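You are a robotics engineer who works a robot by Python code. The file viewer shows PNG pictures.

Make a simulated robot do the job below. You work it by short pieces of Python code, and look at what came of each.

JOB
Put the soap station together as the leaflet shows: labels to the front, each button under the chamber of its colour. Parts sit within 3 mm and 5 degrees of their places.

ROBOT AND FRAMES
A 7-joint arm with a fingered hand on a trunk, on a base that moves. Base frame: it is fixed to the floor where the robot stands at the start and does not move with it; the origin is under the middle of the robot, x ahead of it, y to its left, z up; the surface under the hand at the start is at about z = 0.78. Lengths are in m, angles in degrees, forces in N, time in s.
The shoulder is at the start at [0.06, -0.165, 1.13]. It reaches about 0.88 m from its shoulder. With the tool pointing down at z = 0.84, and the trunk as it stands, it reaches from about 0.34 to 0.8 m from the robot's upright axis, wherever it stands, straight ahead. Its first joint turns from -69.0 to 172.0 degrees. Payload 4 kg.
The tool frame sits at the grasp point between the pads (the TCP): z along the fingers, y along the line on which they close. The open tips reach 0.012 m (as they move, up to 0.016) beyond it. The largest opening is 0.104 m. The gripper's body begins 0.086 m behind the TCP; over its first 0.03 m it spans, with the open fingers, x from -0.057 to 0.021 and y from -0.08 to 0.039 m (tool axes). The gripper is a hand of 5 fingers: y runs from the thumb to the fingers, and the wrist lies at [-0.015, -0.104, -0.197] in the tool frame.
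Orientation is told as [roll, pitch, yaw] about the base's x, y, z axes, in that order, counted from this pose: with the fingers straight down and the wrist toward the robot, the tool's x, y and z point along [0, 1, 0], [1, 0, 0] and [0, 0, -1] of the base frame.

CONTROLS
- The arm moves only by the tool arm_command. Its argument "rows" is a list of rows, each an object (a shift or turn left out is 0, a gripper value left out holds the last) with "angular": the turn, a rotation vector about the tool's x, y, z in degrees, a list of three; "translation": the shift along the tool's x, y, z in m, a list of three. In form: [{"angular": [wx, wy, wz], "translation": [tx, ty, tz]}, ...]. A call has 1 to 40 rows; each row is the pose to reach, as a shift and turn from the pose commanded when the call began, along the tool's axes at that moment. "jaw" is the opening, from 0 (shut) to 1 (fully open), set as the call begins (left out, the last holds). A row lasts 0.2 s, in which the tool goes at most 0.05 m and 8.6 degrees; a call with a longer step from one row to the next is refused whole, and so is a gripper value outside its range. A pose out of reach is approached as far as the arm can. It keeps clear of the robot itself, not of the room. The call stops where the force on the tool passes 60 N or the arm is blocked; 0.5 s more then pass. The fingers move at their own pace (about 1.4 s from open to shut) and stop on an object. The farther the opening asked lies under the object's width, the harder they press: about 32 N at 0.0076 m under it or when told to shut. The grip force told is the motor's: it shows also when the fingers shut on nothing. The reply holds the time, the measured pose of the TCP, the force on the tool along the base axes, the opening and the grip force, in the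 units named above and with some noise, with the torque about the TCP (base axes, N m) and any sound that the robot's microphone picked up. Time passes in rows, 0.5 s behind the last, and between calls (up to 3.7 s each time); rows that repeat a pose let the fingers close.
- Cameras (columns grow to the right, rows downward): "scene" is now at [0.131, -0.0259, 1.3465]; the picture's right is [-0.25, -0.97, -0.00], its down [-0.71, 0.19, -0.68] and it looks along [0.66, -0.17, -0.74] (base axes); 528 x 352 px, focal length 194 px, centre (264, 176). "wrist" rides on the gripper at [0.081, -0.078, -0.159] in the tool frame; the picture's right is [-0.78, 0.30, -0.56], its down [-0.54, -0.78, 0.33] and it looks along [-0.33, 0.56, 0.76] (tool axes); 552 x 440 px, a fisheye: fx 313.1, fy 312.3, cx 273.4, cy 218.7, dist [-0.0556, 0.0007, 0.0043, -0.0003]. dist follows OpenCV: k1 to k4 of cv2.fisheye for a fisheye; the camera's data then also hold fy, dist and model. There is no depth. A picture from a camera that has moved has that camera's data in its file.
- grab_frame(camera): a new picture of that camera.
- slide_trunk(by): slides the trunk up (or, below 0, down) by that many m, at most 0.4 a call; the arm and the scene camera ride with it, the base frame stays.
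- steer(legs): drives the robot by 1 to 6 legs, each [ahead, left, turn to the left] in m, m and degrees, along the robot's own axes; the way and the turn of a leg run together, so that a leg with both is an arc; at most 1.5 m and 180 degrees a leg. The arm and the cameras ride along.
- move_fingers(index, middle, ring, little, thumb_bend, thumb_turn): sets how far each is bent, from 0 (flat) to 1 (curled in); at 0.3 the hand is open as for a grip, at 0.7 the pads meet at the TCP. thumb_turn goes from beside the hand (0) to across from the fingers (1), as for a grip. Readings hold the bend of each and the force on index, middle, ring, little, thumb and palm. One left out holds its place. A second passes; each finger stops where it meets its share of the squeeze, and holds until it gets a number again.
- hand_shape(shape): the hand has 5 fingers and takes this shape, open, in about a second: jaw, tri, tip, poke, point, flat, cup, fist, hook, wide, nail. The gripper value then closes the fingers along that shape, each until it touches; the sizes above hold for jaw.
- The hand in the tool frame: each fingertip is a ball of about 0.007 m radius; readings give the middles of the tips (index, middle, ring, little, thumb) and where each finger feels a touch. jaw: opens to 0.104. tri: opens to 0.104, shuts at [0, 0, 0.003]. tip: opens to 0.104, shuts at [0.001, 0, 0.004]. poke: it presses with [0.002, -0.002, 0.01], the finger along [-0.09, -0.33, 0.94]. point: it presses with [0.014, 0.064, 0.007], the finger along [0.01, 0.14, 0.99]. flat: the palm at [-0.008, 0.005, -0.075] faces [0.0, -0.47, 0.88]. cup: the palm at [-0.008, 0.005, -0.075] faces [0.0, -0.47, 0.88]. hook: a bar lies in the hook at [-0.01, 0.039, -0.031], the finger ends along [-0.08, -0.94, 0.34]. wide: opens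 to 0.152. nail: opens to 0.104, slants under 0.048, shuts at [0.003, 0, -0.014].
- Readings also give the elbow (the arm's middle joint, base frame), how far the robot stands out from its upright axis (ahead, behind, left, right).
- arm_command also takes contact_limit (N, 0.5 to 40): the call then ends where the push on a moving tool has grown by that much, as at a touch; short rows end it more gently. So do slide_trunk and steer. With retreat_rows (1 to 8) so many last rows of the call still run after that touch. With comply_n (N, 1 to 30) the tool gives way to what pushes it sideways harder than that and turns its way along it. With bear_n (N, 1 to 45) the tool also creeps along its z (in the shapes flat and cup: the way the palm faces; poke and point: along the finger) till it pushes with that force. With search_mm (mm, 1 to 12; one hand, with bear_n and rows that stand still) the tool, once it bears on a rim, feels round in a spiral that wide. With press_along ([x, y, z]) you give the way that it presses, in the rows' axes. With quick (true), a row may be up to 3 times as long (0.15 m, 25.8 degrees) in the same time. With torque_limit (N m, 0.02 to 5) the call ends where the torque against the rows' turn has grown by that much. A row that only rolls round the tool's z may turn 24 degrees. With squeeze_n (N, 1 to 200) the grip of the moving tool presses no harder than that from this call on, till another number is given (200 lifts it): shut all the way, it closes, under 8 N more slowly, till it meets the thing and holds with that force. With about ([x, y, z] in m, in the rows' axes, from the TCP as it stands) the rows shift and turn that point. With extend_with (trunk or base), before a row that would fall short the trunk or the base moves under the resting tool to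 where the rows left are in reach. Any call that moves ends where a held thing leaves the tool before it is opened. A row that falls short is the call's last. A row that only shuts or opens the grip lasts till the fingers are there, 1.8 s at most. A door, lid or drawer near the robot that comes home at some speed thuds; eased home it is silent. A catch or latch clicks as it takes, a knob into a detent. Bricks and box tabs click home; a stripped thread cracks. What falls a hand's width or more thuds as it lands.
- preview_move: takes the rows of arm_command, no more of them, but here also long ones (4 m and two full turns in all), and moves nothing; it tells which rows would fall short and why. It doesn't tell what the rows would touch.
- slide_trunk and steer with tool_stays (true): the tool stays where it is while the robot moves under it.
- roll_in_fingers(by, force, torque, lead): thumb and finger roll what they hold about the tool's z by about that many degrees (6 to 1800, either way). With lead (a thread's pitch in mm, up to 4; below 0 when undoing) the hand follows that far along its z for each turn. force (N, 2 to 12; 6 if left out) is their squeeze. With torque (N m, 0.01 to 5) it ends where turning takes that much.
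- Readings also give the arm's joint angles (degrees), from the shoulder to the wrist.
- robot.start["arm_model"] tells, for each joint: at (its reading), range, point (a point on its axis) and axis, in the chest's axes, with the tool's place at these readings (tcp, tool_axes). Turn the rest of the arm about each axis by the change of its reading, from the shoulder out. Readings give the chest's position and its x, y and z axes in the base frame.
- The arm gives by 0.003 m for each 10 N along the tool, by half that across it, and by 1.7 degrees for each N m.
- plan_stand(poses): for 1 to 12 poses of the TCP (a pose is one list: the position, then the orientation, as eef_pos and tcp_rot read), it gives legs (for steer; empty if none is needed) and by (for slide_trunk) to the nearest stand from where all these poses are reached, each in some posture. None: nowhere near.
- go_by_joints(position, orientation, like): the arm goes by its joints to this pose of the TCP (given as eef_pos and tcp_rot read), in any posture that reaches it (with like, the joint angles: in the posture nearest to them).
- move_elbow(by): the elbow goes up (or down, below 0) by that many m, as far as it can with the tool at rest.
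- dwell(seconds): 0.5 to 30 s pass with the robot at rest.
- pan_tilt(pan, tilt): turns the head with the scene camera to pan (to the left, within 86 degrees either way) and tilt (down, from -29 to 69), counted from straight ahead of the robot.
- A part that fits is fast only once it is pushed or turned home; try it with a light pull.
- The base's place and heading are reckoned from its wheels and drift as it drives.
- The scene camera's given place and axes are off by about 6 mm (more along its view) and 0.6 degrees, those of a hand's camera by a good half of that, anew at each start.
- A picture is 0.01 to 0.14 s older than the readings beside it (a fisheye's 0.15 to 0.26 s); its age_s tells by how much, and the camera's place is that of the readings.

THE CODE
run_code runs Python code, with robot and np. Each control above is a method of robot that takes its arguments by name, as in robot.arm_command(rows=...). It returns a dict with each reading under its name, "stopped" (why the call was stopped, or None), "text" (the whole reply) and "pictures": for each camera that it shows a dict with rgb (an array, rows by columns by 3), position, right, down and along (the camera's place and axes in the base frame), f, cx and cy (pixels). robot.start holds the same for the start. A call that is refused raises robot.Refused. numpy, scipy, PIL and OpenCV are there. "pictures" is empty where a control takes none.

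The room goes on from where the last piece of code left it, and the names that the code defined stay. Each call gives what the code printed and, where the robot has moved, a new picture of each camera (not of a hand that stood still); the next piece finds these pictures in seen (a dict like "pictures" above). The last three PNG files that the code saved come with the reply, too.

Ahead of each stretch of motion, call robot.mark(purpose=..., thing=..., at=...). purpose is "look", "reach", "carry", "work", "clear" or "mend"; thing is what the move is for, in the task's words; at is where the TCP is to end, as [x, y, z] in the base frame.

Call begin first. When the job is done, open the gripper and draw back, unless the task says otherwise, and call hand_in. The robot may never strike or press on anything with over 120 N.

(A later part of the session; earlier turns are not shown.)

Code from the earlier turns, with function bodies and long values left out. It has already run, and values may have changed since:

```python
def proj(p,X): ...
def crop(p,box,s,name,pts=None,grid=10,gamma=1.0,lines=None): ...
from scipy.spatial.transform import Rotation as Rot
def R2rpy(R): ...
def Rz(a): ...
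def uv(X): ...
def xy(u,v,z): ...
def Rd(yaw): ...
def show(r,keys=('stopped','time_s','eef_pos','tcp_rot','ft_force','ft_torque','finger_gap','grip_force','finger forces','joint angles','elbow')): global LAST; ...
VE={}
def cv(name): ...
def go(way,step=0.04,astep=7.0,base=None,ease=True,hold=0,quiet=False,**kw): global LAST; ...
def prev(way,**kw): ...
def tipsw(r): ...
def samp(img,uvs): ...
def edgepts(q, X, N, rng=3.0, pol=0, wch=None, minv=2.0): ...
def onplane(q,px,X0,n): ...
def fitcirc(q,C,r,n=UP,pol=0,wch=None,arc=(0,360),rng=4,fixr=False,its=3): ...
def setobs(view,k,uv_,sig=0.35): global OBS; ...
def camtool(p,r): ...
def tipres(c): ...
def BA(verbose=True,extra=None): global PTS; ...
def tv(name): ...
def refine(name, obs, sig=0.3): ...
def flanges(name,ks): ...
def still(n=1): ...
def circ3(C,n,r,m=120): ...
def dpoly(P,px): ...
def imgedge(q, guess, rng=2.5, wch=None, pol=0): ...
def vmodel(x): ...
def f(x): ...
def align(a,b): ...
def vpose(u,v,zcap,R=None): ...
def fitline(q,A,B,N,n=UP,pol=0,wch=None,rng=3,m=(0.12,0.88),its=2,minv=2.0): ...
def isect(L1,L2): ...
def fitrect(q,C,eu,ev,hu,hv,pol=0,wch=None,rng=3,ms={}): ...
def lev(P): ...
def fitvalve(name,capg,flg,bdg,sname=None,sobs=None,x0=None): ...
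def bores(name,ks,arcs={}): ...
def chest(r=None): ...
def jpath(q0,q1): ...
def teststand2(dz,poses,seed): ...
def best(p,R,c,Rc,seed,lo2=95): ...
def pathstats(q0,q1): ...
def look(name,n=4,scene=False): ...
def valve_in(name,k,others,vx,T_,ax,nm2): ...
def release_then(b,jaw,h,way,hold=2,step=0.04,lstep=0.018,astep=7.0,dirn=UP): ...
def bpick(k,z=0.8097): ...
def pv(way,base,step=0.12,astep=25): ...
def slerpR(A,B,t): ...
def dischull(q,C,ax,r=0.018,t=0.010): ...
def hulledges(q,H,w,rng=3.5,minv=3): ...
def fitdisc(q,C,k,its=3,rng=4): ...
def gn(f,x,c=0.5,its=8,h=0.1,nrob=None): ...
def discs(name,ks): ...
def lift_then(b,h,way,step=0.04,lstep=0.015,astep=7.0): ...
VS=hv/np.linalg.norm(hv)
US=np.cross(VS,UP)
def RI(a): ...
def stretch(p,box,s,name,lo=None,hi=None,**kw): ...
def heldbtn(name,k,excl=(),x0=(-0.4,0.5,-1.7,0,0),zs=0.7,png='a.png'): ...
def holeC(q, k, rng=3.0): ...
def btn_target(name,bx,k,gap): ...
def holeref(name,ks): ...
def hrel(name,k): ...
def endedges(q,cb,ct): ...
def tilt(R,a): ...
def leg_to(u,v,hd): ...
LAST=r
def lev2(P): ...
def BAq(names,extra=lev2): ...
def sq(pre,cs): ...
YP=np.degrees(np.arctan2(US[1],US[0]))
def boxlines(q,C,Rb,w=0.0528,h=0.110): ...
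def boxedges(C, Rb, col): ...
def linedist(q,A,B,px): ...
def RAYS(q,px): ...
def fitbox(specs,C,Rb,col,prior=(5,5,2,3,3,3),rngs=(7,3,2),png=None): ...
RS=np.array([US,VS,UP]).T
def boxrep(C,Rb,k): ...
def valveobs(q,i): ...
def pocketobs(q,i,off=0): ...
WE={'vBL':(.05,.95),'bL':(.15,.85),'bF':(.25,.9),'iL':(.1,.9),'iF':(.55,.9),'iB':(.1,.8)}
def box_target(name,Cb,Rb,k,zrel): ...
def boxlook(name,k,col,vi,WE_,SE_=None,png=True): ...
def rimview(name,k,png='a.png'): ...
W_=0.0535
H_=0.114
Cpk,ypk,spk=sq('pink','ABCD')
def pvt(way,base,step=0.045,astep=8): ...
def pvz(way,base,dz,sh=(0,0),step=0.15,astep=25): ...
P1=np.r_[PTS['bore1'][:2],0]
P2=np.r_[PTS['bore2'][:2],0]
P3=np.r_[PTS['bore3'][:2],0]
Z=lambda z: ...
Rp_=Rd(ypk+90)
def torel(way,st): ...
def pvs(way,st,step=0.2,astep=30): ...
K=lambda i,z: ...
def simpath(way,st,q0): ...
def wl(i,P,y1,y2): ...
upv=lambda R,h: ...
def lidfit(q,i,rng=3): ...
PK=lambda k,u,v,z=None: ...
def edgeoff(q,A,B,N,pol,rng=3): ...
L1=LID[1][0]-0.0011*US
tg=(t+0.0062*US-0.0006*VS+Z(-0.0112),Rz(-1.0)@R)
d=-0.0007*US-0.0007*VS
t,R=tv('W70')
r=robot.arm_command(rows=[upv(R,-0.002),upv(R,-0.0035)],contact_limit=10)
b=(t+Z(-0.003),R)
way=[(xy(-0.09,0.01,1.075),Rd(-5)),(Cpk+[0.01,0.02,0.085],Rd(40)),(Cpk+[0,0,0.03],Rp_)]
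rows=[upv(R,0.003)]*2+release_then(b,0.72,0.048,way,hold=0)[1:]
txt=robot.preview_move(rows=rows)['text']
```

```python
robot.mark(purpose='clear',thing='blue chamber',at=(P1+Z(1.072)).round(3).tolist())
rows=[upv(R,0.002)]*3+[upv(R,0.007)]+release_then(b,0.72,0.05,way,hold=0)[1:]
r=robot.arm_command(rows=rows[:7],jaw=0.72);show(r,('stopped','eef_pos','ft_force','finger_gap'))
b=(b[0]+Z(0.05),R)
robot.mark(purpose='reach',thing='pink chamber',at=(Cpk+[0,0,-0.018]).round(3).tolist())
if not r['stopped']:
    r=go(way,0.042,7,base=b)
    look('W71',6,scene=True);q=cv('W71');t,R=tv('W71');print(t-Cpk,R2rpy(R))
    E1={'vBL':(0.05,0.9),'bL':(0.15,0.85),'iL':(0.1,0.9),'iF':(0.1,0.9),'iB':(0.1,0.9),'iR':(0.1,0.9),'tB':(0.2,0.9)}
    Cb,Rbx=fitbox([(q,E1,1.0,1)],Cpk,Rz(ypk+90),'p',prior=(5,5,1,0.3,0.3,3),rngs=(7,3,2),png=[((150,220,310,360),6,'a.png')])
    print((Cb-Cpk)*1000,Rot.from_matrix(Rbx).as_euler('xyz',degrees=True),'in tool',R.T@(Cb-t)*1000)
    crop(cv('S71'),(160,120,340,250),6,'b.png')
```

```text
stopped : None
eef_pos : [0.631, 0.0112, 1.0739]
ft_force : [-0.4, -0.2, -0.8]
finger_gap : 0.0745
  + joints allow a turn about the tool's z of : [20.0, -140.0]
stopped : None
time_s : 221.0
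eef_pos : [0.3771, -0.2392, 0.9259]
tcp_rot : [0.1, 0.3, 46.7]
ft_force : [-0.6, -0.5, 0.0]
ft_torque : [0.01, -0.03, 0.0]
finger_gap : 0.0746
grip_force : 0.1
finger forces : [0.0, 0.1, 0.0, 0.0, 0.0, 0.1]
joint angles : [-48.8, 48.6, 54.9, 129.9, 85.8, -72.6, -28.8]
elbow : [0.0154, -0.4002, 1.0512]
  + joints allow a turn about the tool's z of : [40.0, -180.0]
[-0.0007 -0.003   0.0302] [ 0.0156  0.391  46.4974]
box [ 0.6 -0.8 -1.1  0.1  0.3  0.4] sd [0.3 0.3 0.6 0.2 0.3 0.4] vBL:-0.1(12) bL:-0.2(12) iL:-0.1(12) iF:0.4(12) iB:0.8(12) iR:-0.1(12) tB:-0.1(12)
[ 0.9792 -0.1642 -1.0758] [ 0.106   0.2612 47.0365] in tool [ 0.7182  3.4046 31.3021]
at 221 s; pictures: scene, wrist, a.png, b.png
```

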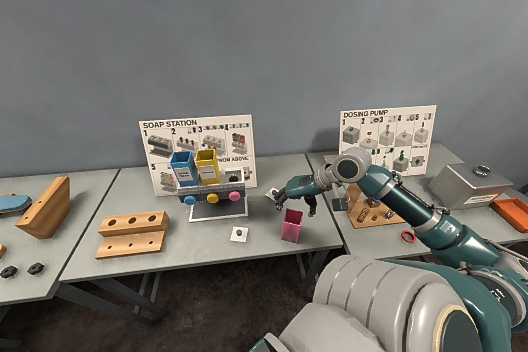

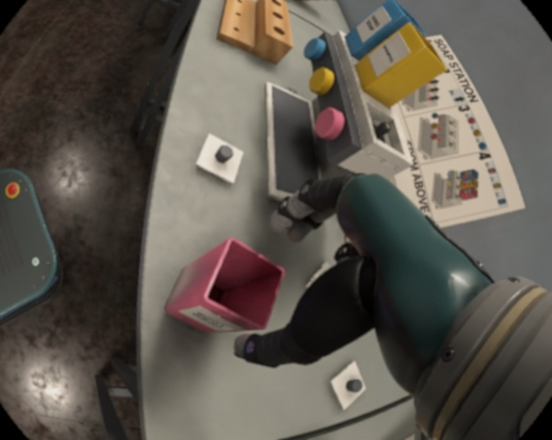

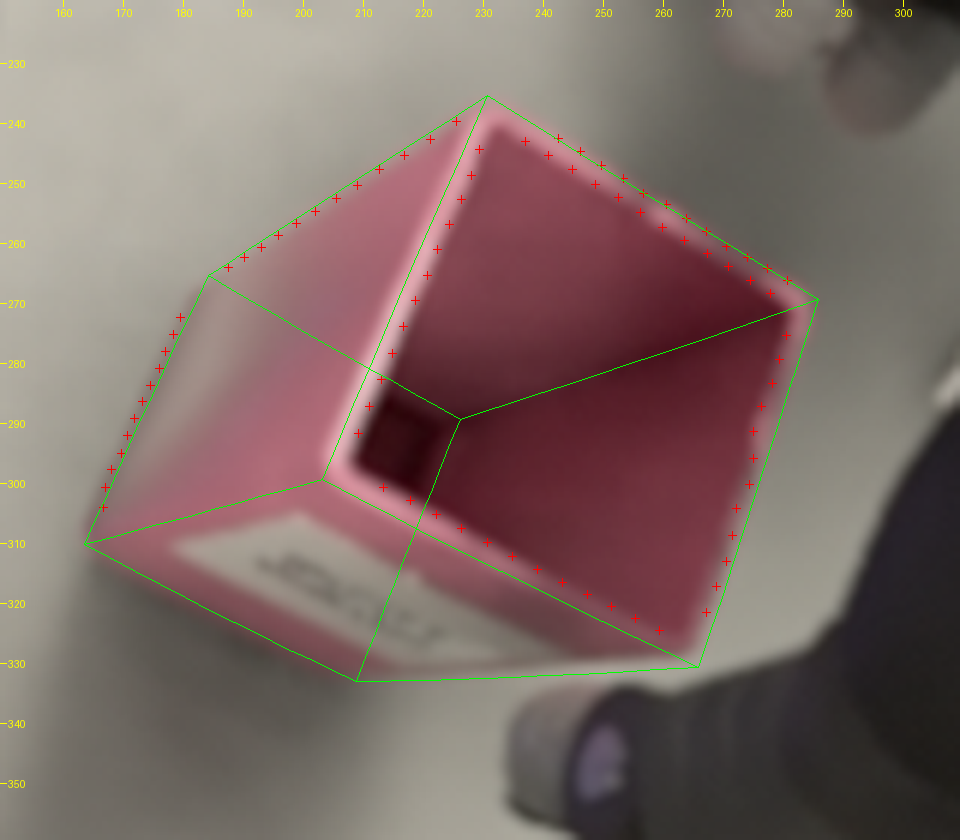

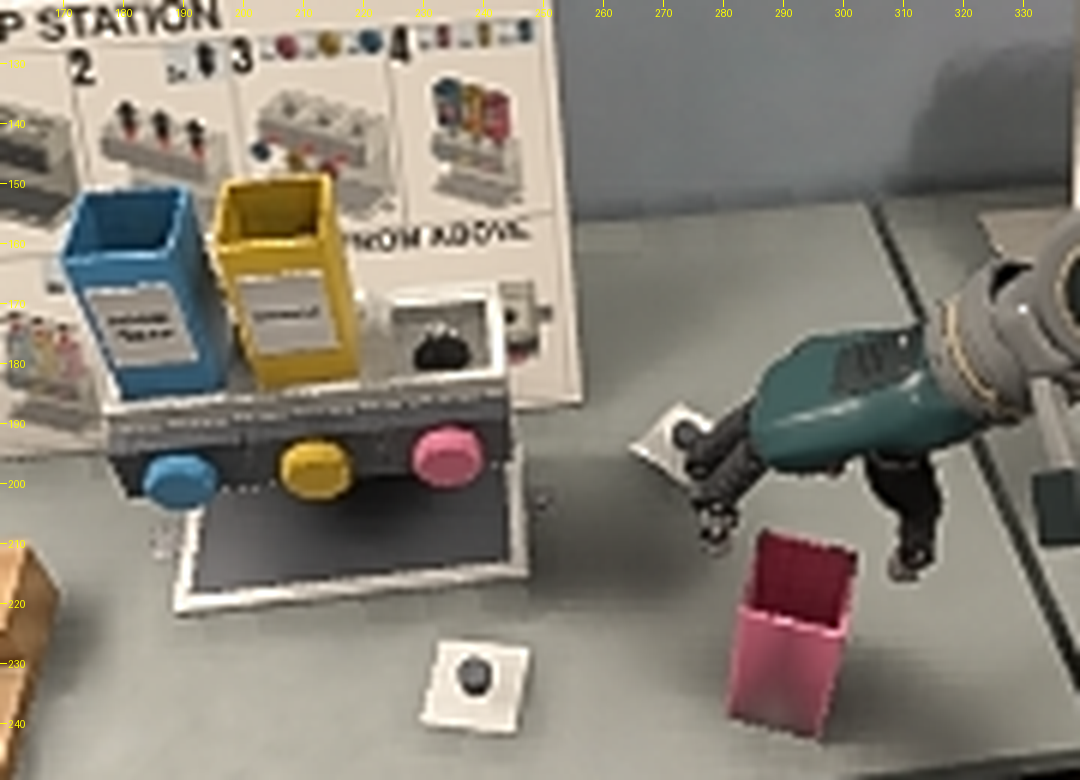

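```python
tg=Cb+R@np.array([0.0005,0.001,0])+Z(-0.0175)
r=go([(tg,Rd(46.8))],step=0.018,base=(t,R),quiet=True)
r=robot.arm_command(rows=still(6),jaw=0,squeeze_n=16);show(r);print(r['fingertips'])
look('W72',6,scene=True);q=cv('W72');t,R=tv('W72')
Cb2,Rb2=fitbox([(q,WE,1.0,1)],t+R@np.array([0,-0.001,-0.0175]),Rbx,'p',prior=(3,3,1,1.5,1.5,2),rngs=(6,3,2),png=[((150,190,350,360),5,'a.png')])
print((Cb2-Cb)*1000,Rot.from_matrix(Rb2).as_euler('xyz',degrees=True),'in tool',R.T@(Cb2-t)*1000)
inh=(R.T@(Cb2-t),R.T@Rb2);b=(t,R)
way=[(xy(-0.145,-0.2,1.0),Rd(25)),(xy(-0.125,-0.11,1.064),Rd(-8)),(xy(-0.06,-0.082,1.063),Rd(YP)),(P3+Z(1.056),Rd(YP))]
rows=lift_then(b,0.03,way,step=0.04,astep=7.0);txt=robot.preview_move(rows=rows)['text'];print(len(rows),txt[:300])
```

```text
stopped : None
time_s : 224.6
eef_pos : [0.3794, -0.2361, 0.8774]
tcp_rot : [0.1, -0.3, 47.2]
ft_force : [-0.3, 0.0, 0.4]
ft_torque : [0.02, 0.04, 0.0]
finger_gap : 0.0472
grip_force : 16.1
finger forces : [8.1, 8.0, 0.1, 0.0, 15.9, 0.0]
joint angles : [-48.0, 46.5, 46.0, 126.8, 81.2, -66.4, -33.3]
elbow : [0.0076, -0.3963, 1.0388]
  + mean force : [0.3, -0.03, -0.11]
  + touch : [[0.0091, 0.0259, 0.0038], [-0.0086, 0.0261, 0.0038], None, None, [-0.0003, -0.0284, 0.0025]]
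  + joints allow a turn about the tool's z of : [60.0, -190.0]
[[0.0083, 0.0311, 0.0043], [-0.0077, 0.0306, 0.0037], [-0.024, -0.0074, -0.0628], [-0.0358, -0.0082, -0.0681], [0.0003, -0.0326, 0.0027]]
box [ 1.3 -0.5 -0.9  0.2  0.2 -0.3] sd [0.3 0.3 0.7 0.2 0.2 0.5] vBL:-0.1(12) bL:-0.1(12) bF:0.1(12) iL:-0.0(12) iF:0.1(11) iB:0.4(6)
[2.2093 1.7481 0.4161] [ 0.2594  0.5079 46.704 ] in tool [ -0.452    0.3084 -16.6088]
16 every row is in reach
fingertips at the last pose, as now bent (base frame): [[0.612, -0.125, 1.052], [0.606, -0.141, 1.052], [0.564, -0.142, 1.119], [0.56, -0.153, 1.124], [0.549, -0.111, 1.053]]
at 225 s; pictures: scene, wrist, a.png
```

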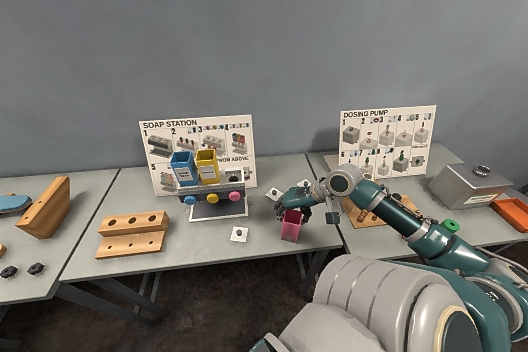

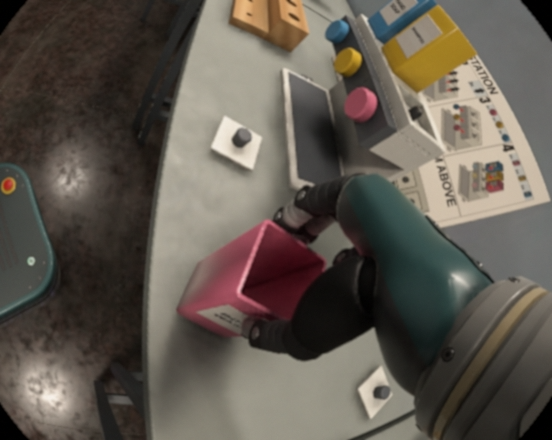

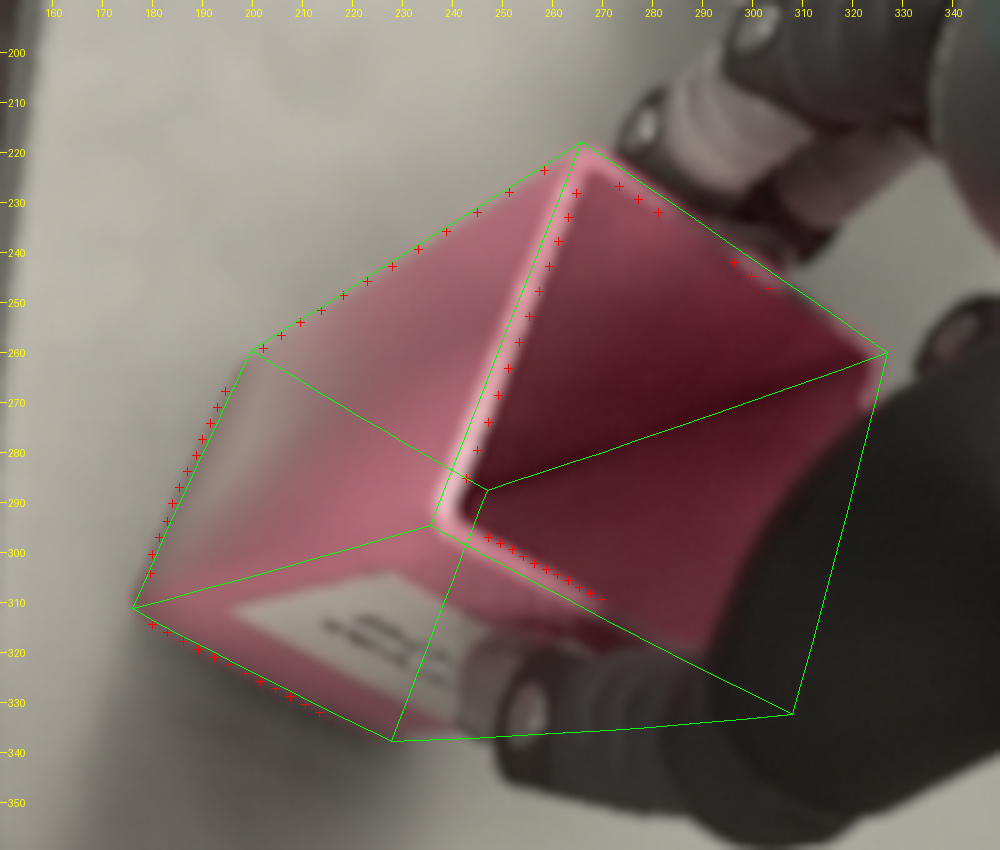

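```python
robot.mark(purpose='carry',thing='pink chamber',at=(P3+Z(1.026)).round(3).tolist())
r=robot.arm_command(rows=rows);show(r);print(r['fingertips'])
look('W73',8,scene=True);q=cv('W73');t,R=tv('W73');print(RS.T@(t-P3)*1000,R2rpy(R))
rimview('W73','bore3','b.png')
crop(q,(100,180,380,400),4,'a.png',grid=20,lines=boxlines(q,t+R@inh[0],R@inh[1],W_,H_),pts=[proj(q,PTS[k]) for k in('c1','c3','p1BL','p1BR','topFL','topBL')])
```

```text
stopped : None
time_s : 228.9
eef_pos : [0.5807, -0.121, 1.0543]
tcp_rot : [0.2, -0.3, -19.9]
ft_force : [0.4, 0.0, -0.4]
ft_torque : [-0.01, -0.01, 0.02]
finger_gap : 0.0472
grip_force : 16.1
finger forces : [7.9, 8.0, 0.0, 0.0, 15.8, 0.1]
joint angles : [-45.6, 117.7, 46.2, 116.6, 67.7, -75.0, 88.4]
elbow : [0.2981, -0.3586, 1.3083]
  + touch : [[0.0076, 0.0262, 0.0042], [-0.0082, 0.0266, 0.0042], None, None, [0.0002, -0.0278, 0.003]]
  + joints allow a turn about the tool's z of : [110.0, -220.0]
[[0.0083, 0.0311, 0.0043], [-0.0077, 0.0306, 0.0037], [-0.0246, -0.0048, -0.0666], [-0.0373, -0.005, -0.0713], [0.0003, -0.0326, 0.0027]]
[  -0.9333   -0.36   1055.0659] [  0.0783  -0.2764 -20.28  ]
at 229 s; pictures: scene, wrist, b.png, a.png
```

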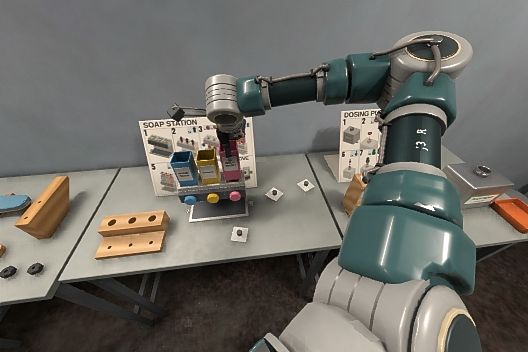

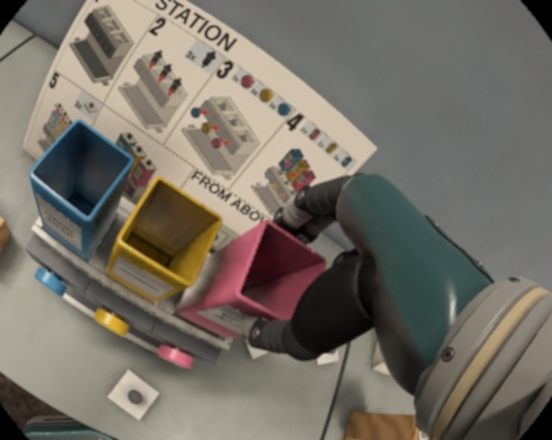

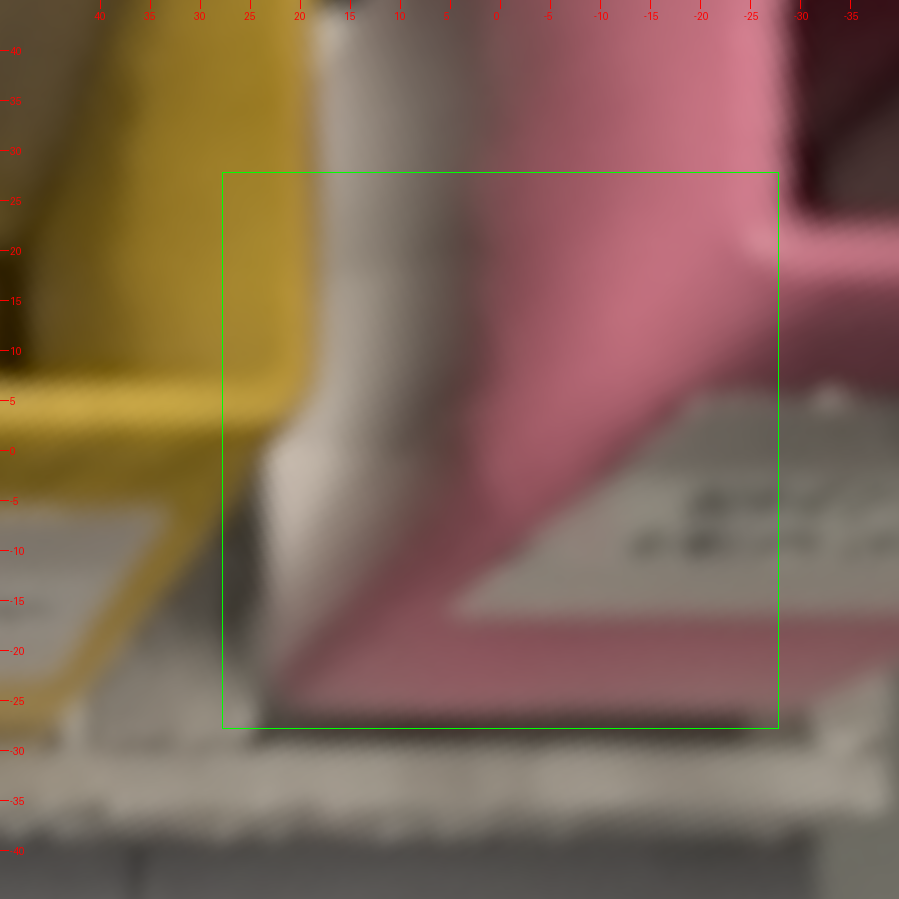

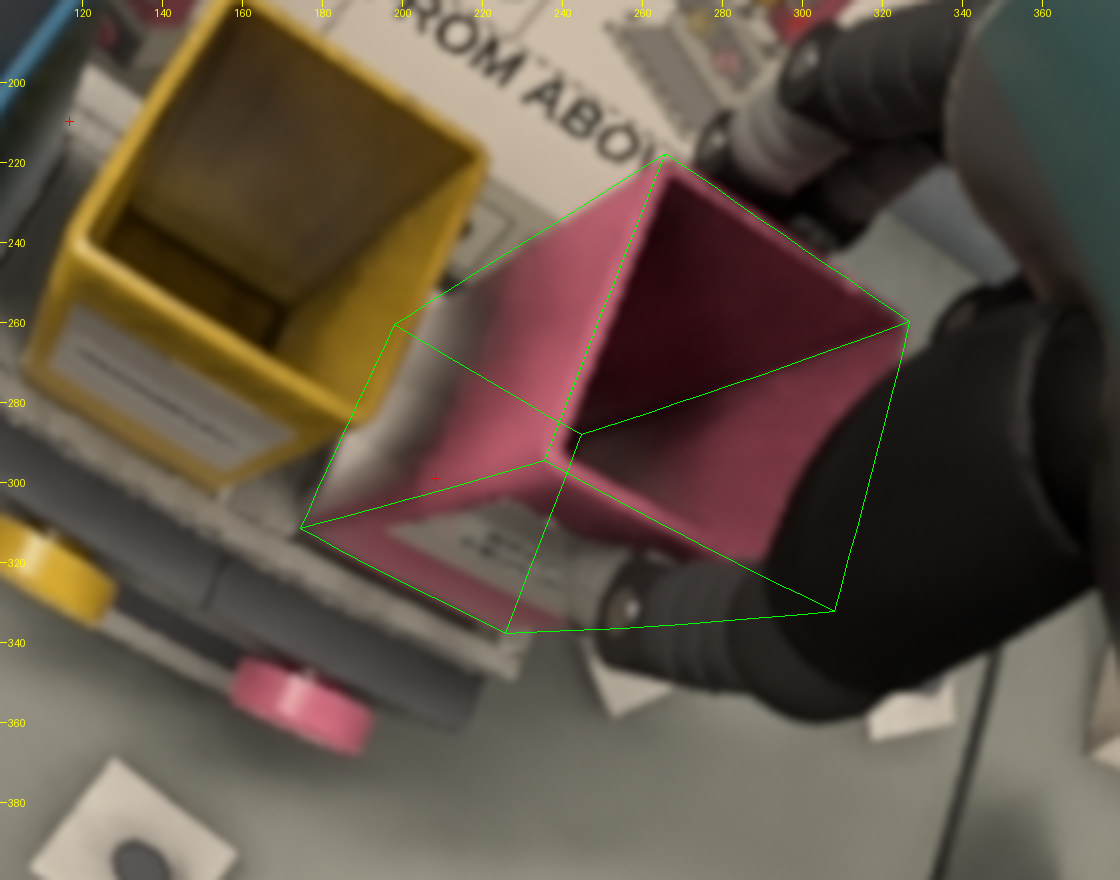

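```python
obs=[(PK('bore3',-27.4,27.8),proj(q,PK('bore3',-29.4,24.3))),(PK('bore3',-27.4,-27.8),proj(q,PK('bore3',-29.3,-31.4))),(L1,proj(q,lidfit(q,1,5)[0]))]
print(((lidfit(q,1,5)[0]-L1)@RS*1000).round(1),edgeoff(q,PK('bore3',-36.6,30),PK('bore3',-36.6,-30),-US,-1),edgeoff(q,PK('bore3',-29.4,20),PK('bore3',-29.4,-22),-US,1,2),edgeoff(q,PK('bore3',-26.2,18),PK('bore3',-26.2,-22),-US,-1,2))
refine('W73',obs,0.4);t,R=tv('W73');print(RS.T@(t-P3)*1000,R2rpy(R))
tg=(t+0.0001*US-0.0025*VS+Z(-0.0088),R)
r=go([tg],step=0.008,base=(t,R),quiet=True,contact_limit=4);print(r['eef_pos'],r['tcp_rot'],r['ft_force'])
look('W74',8,scene=True);VE['W74']=VE['W73'].copy();rimview('W74','bore3','a.png');t,R=tv('W74');print(RS.T@(t-P3)*1000,R2rpy(R))
```

```text
[-2.1 -2.4  0. ] (np.float64(2.14), np.float64(-0.18), 13, np.float64(0.29)) (np.float64(0.21), np.float64(0.5), 18, np.float64(0.07)) (np.float64(0.0), np.float64(0.0), 18, np.float64(0.1))
W73 ve [ 2.41  1.86 -0.44  0.05 -0.07  0.09] res px [-0.3 -0.4 -0.3 -0.2  0.5  0.2]
[   0.9226    2.5394 1054.5771] [  0.1512  -0.3192 -20.1948]
[0.5801, -0.1235, 1.0472] [0.1, -0.3, -19.9] [0.2, 0.4, -1.0]
[   0.6895   -0.3415 1046.1725] [  0.1623  -0.3999 -20.1611]
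at 230 s; pictures: scene, wrist, a.png
```

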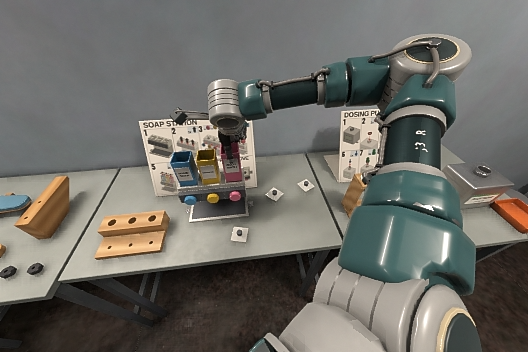

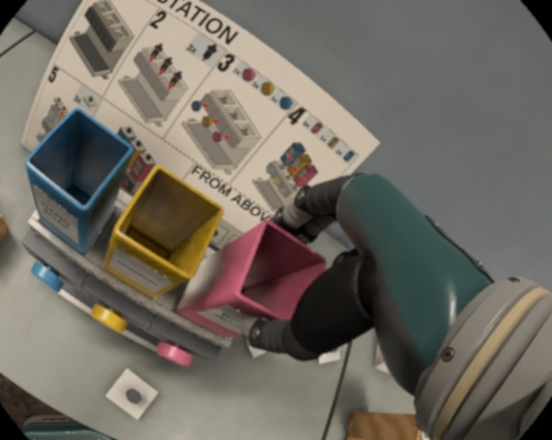

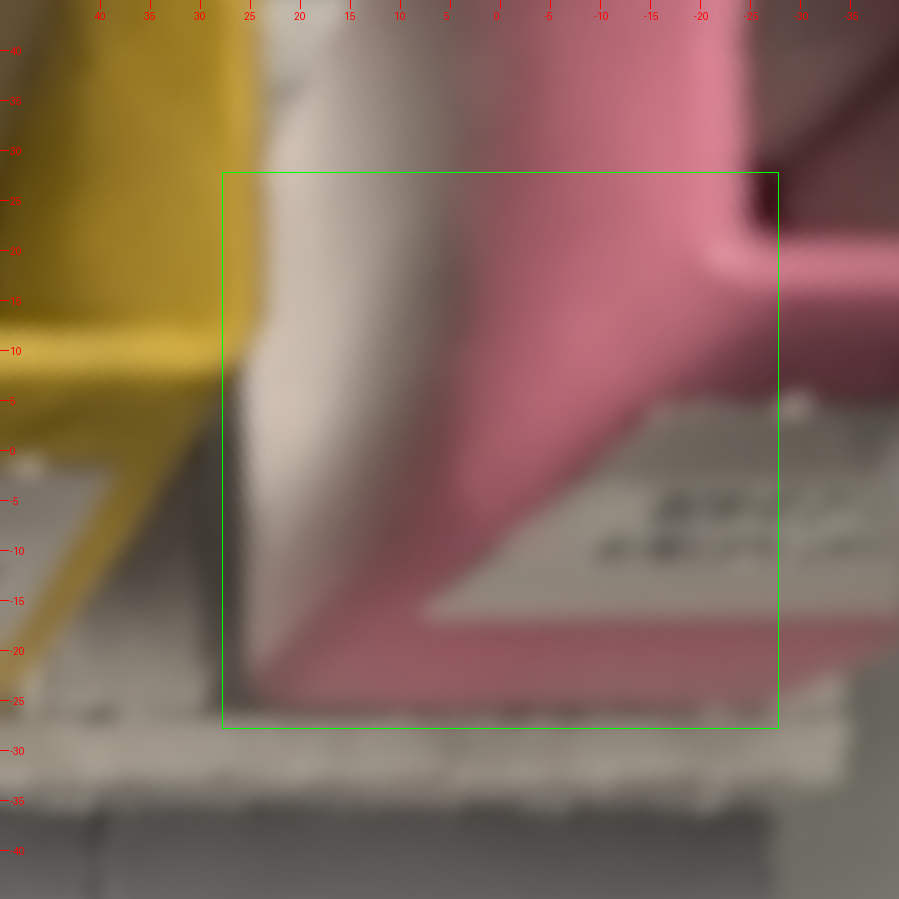

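```python
d=0.0002*US+0.0009*VS
rows=[{'translation':(R.T@(d+Z(-z))).tolist()} for z in (0.0005,0.003,0.006,0.009,0.012,0.015,0.018,0.020,0.022)]
r=robot.arm_command(rows=rows,contact_limit=4);show(r)
look('W75',8,scene=True);VE['W75']=VE['W73'].copy();rimview('W75','bore3','a.png');t,R=tv('W75');print(RS.T@(t-P3)*1000,R2rpy(R))
```

```text
stopped : stopped in row 9: the force on the tool changed by as much as was asked; the commanded pose now lies on the row's line, as far along as the tool got
time_s : 232.4
eef_pos : [0.5806, -0.1239, 1.028]
tcp_rot : [0.1, -0.4, -20.0]
ft_force : [0.9, -0.8, 0.3]
ft_torque : [-0.01, -0.09, 0.0]
finger_gap : 0.0469
grip_force : 15.9
finger forces : [8.7, 8.5, 0.0, 0.1, 15.8, 0.0]
joint angles : [-48.0, 117.3, 44.2, 117.7, 63.9, -72.7, 91.3]
elbow : [0.3002, -0.3569, 1.3017]
  + touch : [[0.0084, 0.0253, 0.0037], [-0.009, 0.0259, 0.0038], None, None, [0.0001, -0.0282, 0.0031]]
  + joints allow a turn about the tool's z of : [110.0, -220.0]
  + stopped in row 9 : the force on the tool changed by as much as was asked; the commanded pose now lies on the row's line, as far along as the tool got
[   0.4569    0.5963 1026.6816] [  0.2309  -0.5494 -20.1323]
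at 232 s; pictures: scene, wrist, a.png
```

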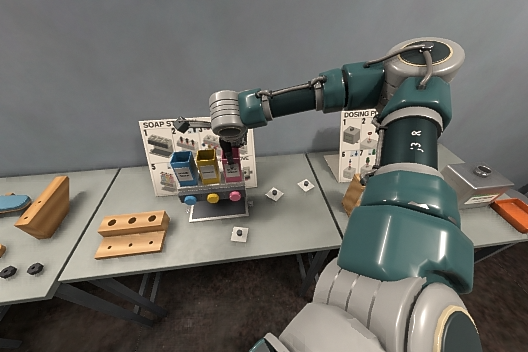

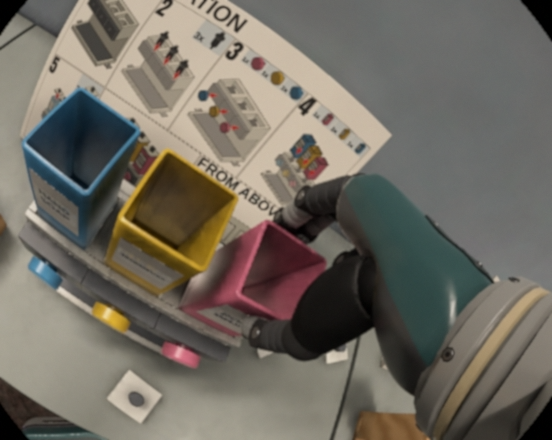

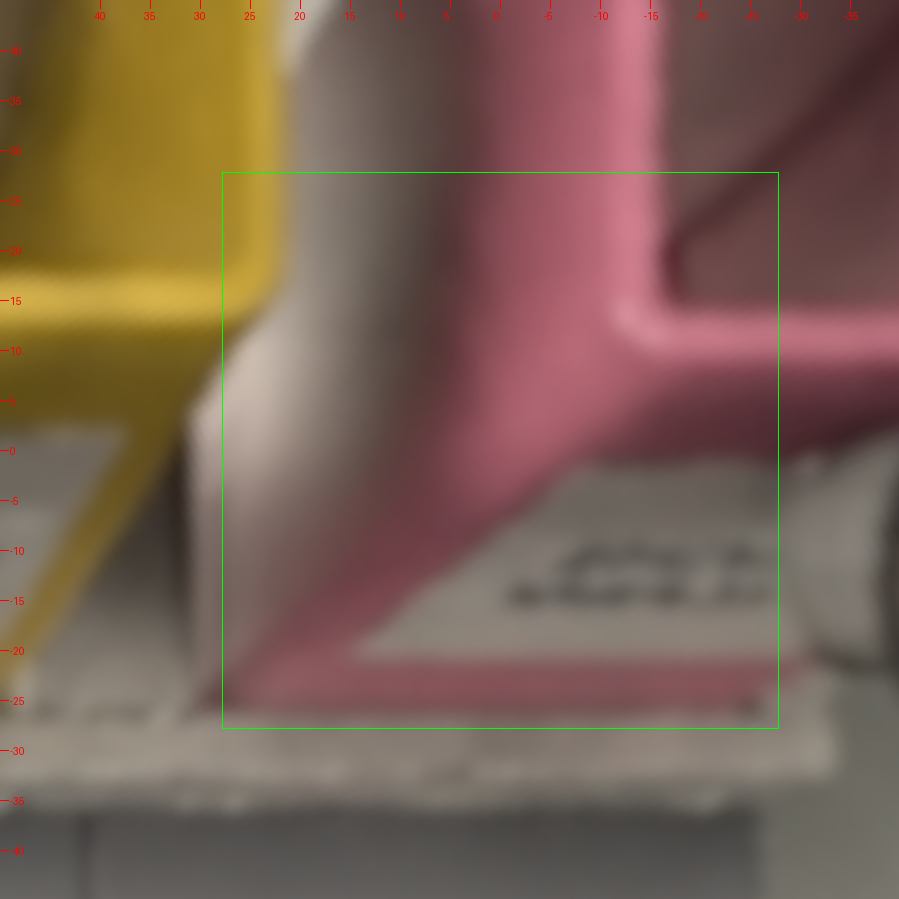

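```python
q=cv('W72');cc=proj(q,PTS['k1']).round().astype(int);crop(q,(cc[0]-50,cc[1]-35,cc[0]+35,cc[1]+45),11,'a.png',pts=[proj(q,PTS['k1'])])
b=tv('W75');upP=(b[0]+Z(0.05),b[1])
ZG=0.803;ZP=1.075
def wl2(i,P,y1,y2,via): return [(via,Rd(y1)),(K(i,0.84),Rd(y1)),(K(i,ZG),Rd(y1)),(K(i,0.84),Rd(y1)),(via,Rd(y1)),(P+Z(ZP+0.01),Rd(y2)),(P+Z(1.06),Rd(y2))]
v1=xy(-0.16,-0.06,1.05);v2=xy(-0.02,-0.2,1.07);v3=xy(0.0,-0.25,1.07)
x0,y0,h0=LAST['robot x, y, heading'];B0=np.array([x0,y0,0]);u0,v0=uv(B0)[:2];c=np.array(LAST['chest position']);print(u0,v0,c)
for dz in (0,-0.06,-0.12):
    for y1 in (-34.1,-20,-5):
        w=wl2(1,P1,y1,y1+13.7,v1);print(dz,y1,pvz([upP]+w,b,dz,step=0.1))
        o=simpath(w,(u0,v0,h0,dz),LAST['joint angles']);print('    ',o[1],o[2],o[5])
```

```text
-0.6081464000000001 -0.13714479999999998 [0.0005 0.0361 1.1979]
0 -34.1 (10, 'would fall short: row 5 (row 5: joint 1, 2 at its end (1 is at the shoulder); short by 0.023 m and 0.0 degrees; another posture of the arm reaches the last pose; with ext')
     ([-63, 144, 21, 131, 45, -66, 155], 3, 14) ([-63, 144, 16, 128, 41, -58, 157], 3, 38) ([-52, 144, 51, 99, 80, -73, 95], 3, 0)
0 -20 (10, 'would fall short: row 5 (row 5: joint 1, 2 at its end (1 is at the shoulder); short by 0.008 m and 0.0 degrees; another posture of the arm reaches the last pose; with ext')
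     ([-63, 144, 17, 132, 34, -63, 150], 3, 5) ([-63, 144, 13, 129, 29, -55, 153], 3, 29) ([-45, 144, 42, 101, 83, -58, 83], 3, 0)
0 -5 (10, 'every row is in reach')
     ([-63, 138, 16, 133, 21, -59, 139], 3, 6) ([-63, 144, 9, 130, 16, -51, 149], 3, 20) ([-40, 144, 34, 102, 89, -44, 66], 3, 0)
-0.06 -34.1 (10, 'every row is in reach')
     ([-63, 134, 35, 135, 51, -80, 143], 3, 0) ([-63, 144, 25, 132, 48, -71, 154], 3, 1) ([-48, 144, 55, 96, 85, -78, 89], 3, 0)
-0.06 -20 (10, 'every row is in reach')
     ([-63, 126, 34, 137, 41, -76, 129], 3, 0) ([-63, 137, 24, 134, 37, -69, 142], 3, 0) ([-41, 144, 45, 98, 91, -63, 76], 3, 0)
-0.06 -5 (10, 'every row is in reach')
     ([-63, 117, 35, 138, 34, -69, 111], 3, 4) ([-63, 127, 24, 135, 27, -63, 125], 3, 0) ([-40, 140, 44, 98, 94, -54, 58], 7, 0)
-0.12 -34.1 (11, 'every row is in reach')
     ([-56, 128, 41, 138, 60, -86, 134], 6, 0) ([-62, 130, 39, 136, 54, -84, 139], 4, 0) ([-47, 144, 62, 90, 87, -85, 82], 3, 0)
-0.12 -20 (11, 'every row is in reach')
     ([-55, 121, 41, 140, 52, -81, 119], 3, 0) ([-62, 123, 39, 139, 45, -79, 124], 4, 0) ([-46, 140, 62, 92, 88, -77, 69], 7, 0)
-0.12 -5 (11, 'every row is in reach')
     ([-54, 112, 40, 141, 47, -73, 100], 3, 4) ([-61, 114, 39, 140, 39, -71, 106], 4, 0) ([-47, 136, 64, 93, 91, -70, 53], 11, 0)
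at 232 s; pictures: scene, wrist, a.png
```

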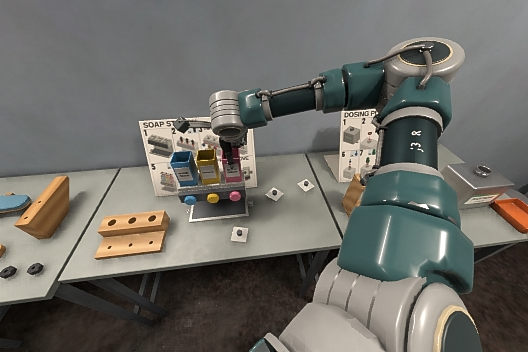

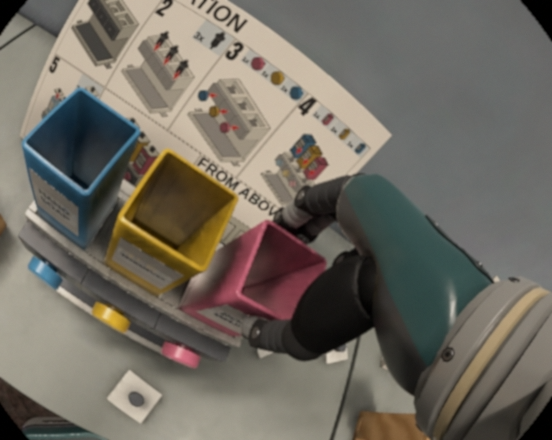

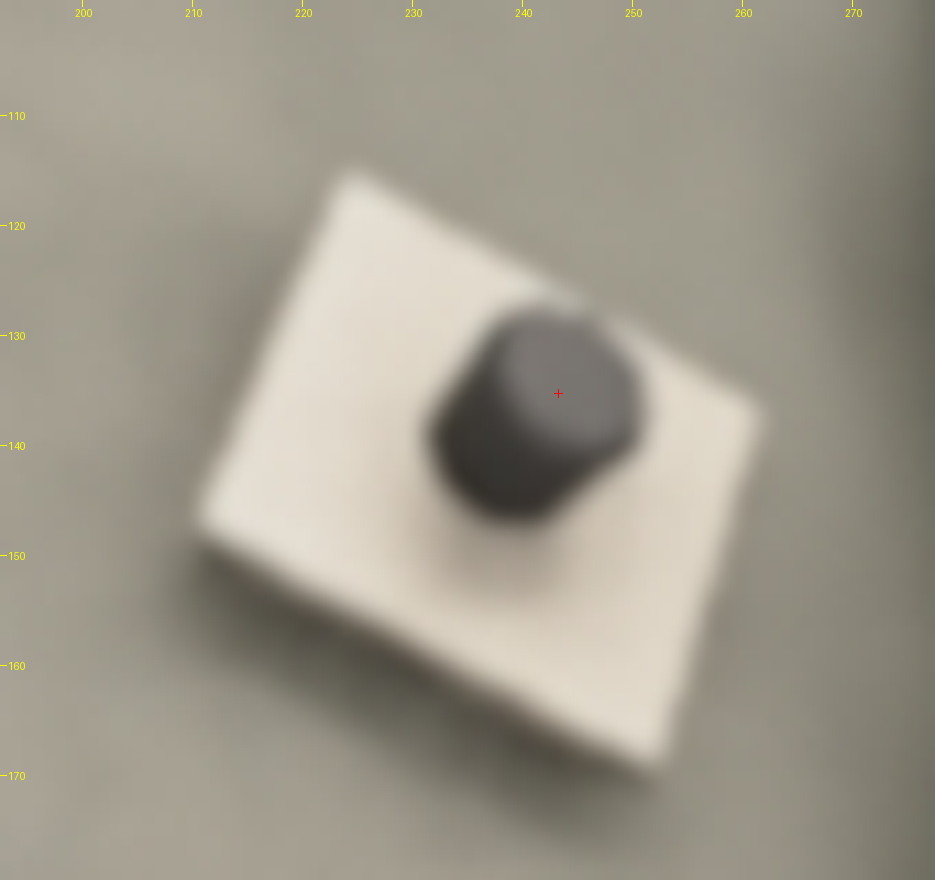

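```python
v1=xy(-0.16,-0.07,1.05)
w=wl2(1,P1,-20,-6.3,v1)+[(P1+Z(1.09),Rd(-6))]+wl2(2,P2,23.5,YP,v2)+[(P2+Z(1.09),Rd(YP))]+wl2(3,P3,5.9,YP,v3)
for dz in (-0.08,-0.1,-0.13):
    print(dz,pvz([upP]+w,b,dz,step=0.15))
    o=simpath(w,(u0,v0,h0,dz),LAST['joint angles']);print('    ',[(i,x[2]) for i,x in enumerate(o) if x[2]],o[2][0],o[5][0],o[10][0],o[13][0],o[18][0],o[21][0])
print(pvt([upP,(xy(-0.17,-0.078,1.07),Rd(-20))],b))
```

```text
-0.08 (22, 'every row is in reach')
     [(1, 1), (4, 1)] [-63, 130, 30, 136, 39, -73, 134] [-43, 142, 52, 96, 89, -69, 73] [-38, 83, 23, 102, 81, -39, 1] [-41, 133, 53, 103, 84, -80, 84] [-30, 62, 38, 91, 72, -58, -8] [-38, 119, 55, 110, 80, -85, 78]
-0.1 (22, 'every row is in reach')
     [(1, 2), (4, 2)] [-63, 125, 35, 137, 42, -77, 128] [-45, 140, 58, 94, 88, -74, 71] [-47, 83, 34, 103, 82, -41, 1] [-43, 132, 59, 101, 84, -85, 82] [-36, 65, 42, 92, 74, -57, -7] [-40, 119, 60, 108, 80, -89, 76]
-0.13 (22, 'every row is in reach')
     [] [-60, 122, 39, 139, 47, -80, 123] [-46, 140, 63, 91, 89, -78, 68] [-49, 82, 42, 105, 83, -47, 0] [-43, 133, 62, 98, 85, -88, 78] [-37, 66, 47, 93, 75, -61, -6] [-39, 121, 63, 105, 82, -92, 73]
(5, 'every row is in reach')
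at 232 s; pictures: scene, wrist
```

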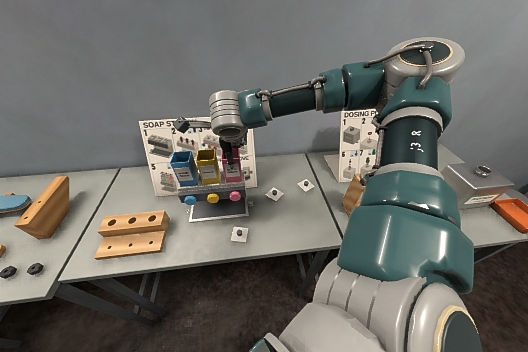

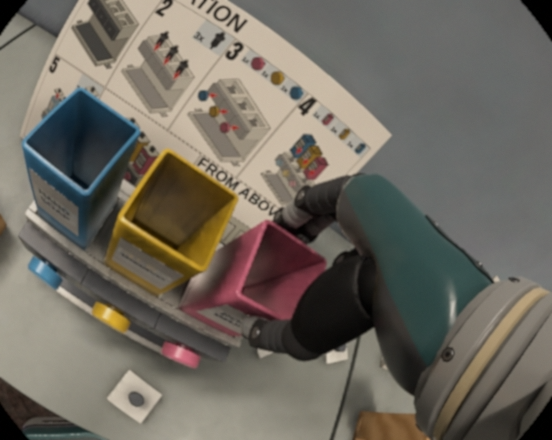

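```python
t,R=tv('W75')
robot.mark(purpose='work',thing='pink chamber',at=(P3+Z(1.025)).round(3).tolist())
r=robot.arm_command(rows=[upv(R,-0.002),upv(R,-0.0035)],contact_limit=10);show(r,('stopped','eef_pos','ft_force'))
b=(t+Z(-0.003),R)
robot.mark(purpose='clear',thing='pink chamber',at=xy(-0.15,-0.078,1.073).round(3).tolist())
way=[(xy(-0.15,-0.078,1.073),Rd(-20))]
rows=[upv(R,0.002)]*3+[upv(R,0.007)]+release_then(b,0.72,0.05,way,hold=0)[1:]
r=robot.arm_command(rows=rows,jaw=0.72);show(r)
look('W76',8,scene=True);q=cv('W76')
TOP={i:np.r_[PTS[f'bore{i}'][:2],1.0445] for i in(1,2,3)}
crop(q,(80,40,340,260),4,'a.png',grid=20,lines=sum([boxlines(q,TOP[i],RS,W_,0.099) for i in (1,2,3)],[]))
crop(cv('S76'),(150,125,270,230),9,'b.png',lines=sum([boxlines(cv('S76'),TOP[i],RS,W_,0.099)[:4] for i in (1,2,3)],[]))
```

```text
stopped : None
eef_pos : [0.581, -0.124, 1.0275]
ft_force : [2.4, -0.9, 5.7]
  + touch : [[0.0093, 0.0257, 0.004], [-0.0101, 0.0255, 0.0048], None, None, [-0.0001, -0.0277, 0.0032]]
  + joints allow a turn about the tool's z of : [110.0, -220.0]
stopped : None
time_s : 235.8
eef_pos : [0.4498, -0.0769, 1.0749]
tcp_rot : [-0.3, 0.2, -20.0]
ft_force : [0.2, 0.1, 0.3]
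ft_torque : [0.0, -0.02, -0.02]
finger_gap : 0.0759
grip_force : 0.0
finger forces : [0.0, 0.1, 0.0, 0.1, 0.0, 0.0]
joint angles : [-36.3, 118.7, 48.6, 139.8, 75.2, -87.6, 106.2]
elbow : [0.2779, -0.359, 1.3301]
  + joints allow a turn about the tool's z of : [80.0, -260.0]
at 236 s; pictures: scene, wrist, a.png, b.png
```

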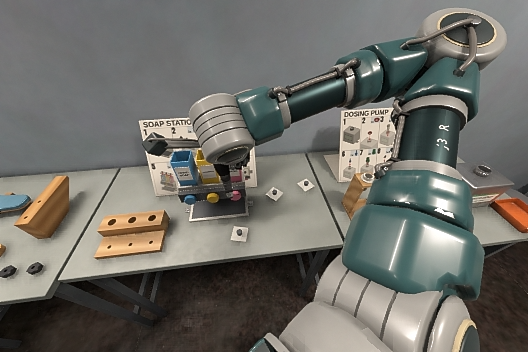

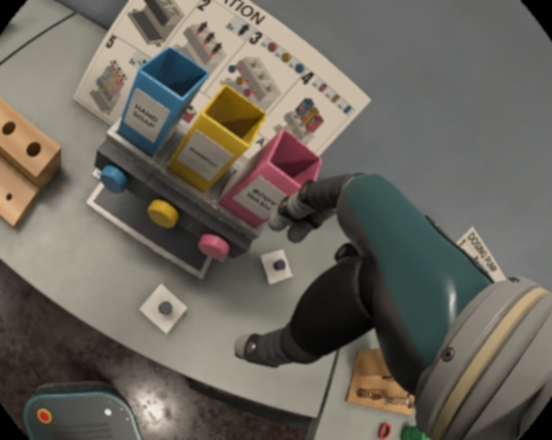

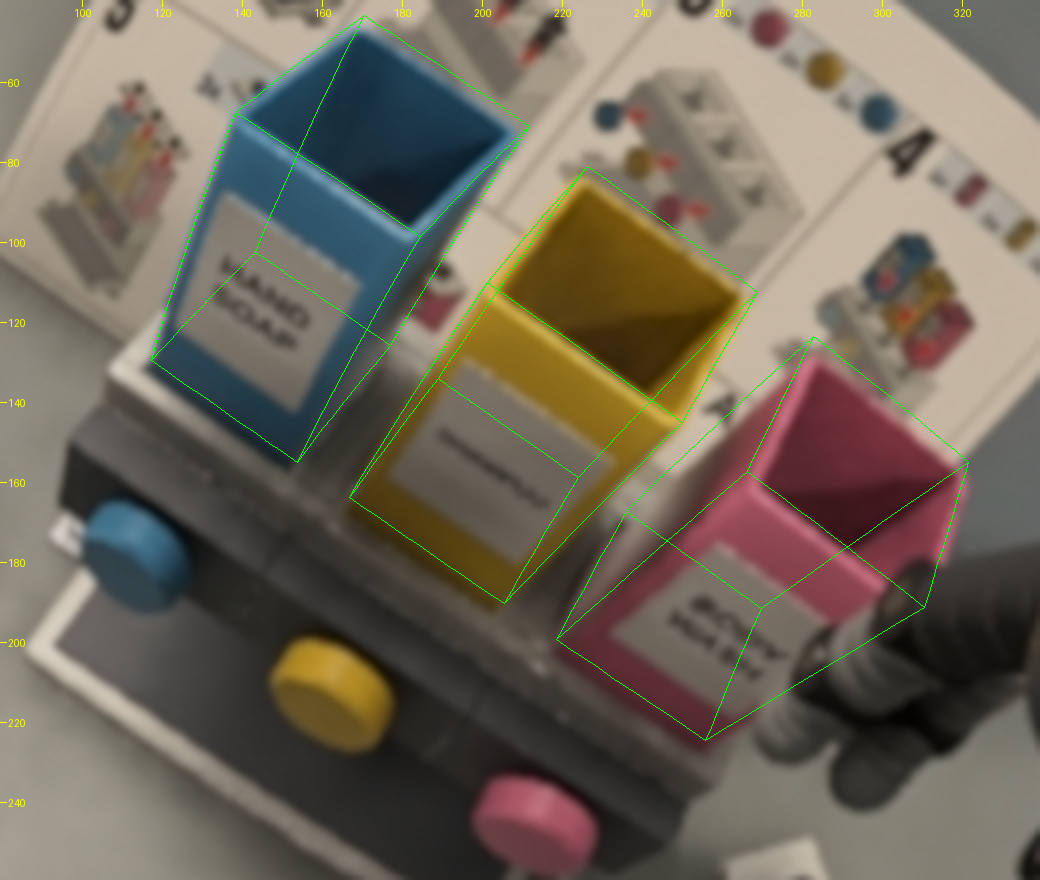

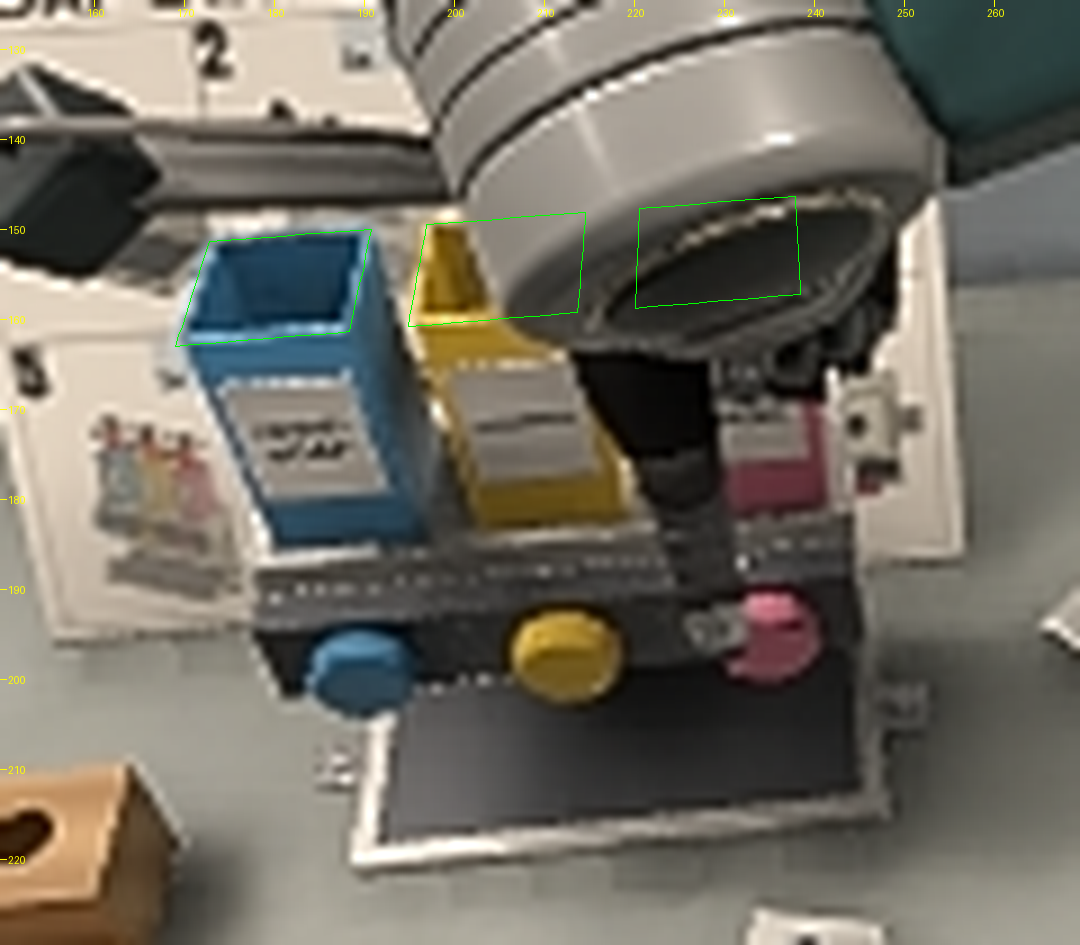

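```python
q=cv('W76');print('lid1',((lidfit(q,1,5)[0]-L1)@RS*1000).round(1),lidfit(q,1,5)[1:3])
robot.mark(purpose='reach',thing='first lid',at=K(1,0.803).round(3).tolist())
r=robot.hand_shape(shape='tip');show(r,('stopped','fingertips'))
r=robot.slide_trunk(by=-0.115);show(r,('stopped','eef_pos','ft_force'))
look('W77',6,scene=True);q=cv('W77');b=tv('W77');lf=lidfit(q,1,5);print('lid1',((lf[0]-L1)@RS*1000).round(1),lf[1:3],uv(b[0]))
Lc=lf[0].copy();R=b[1]
way=[(np.r_[(Lc-0.012*US)[:2],0.90],Rd(-20)),(np.r_[Lc[:2],0.83],Rd(-20))]
print(pvt(way+[(np.r_[Lc[:2],0.802],Rd(-20))],b,0.02))
```

```text
lid1 [-3.7 -0.1  0. ] (np.float64(-34.96323681390919), np.float64(0.053288043344073374))
stopped : None
fingertips : [[0.0006, 0.055, 0.0034], [-0.0091, -0.004, -0.0458], [-0.0254, -0.0063, -0.0565], [-0.0374, -0.0076, -0.0615], [-0.0002, -0.0597, 0.0025]]
stopped : None
eef_pos : [0.4494, -0.0752, 0.9588]
ft_force : [0.1, 1.0, -0.3]
lid1 [0.3 0.3 0. ] (np.float64(-34.72103025379117), np.float64(0.0534343718653501)) [-0.1517 -0.0805  0.9573]
(8, 'every row is in reach')
at 241 s; pictures: scene, wrist
```

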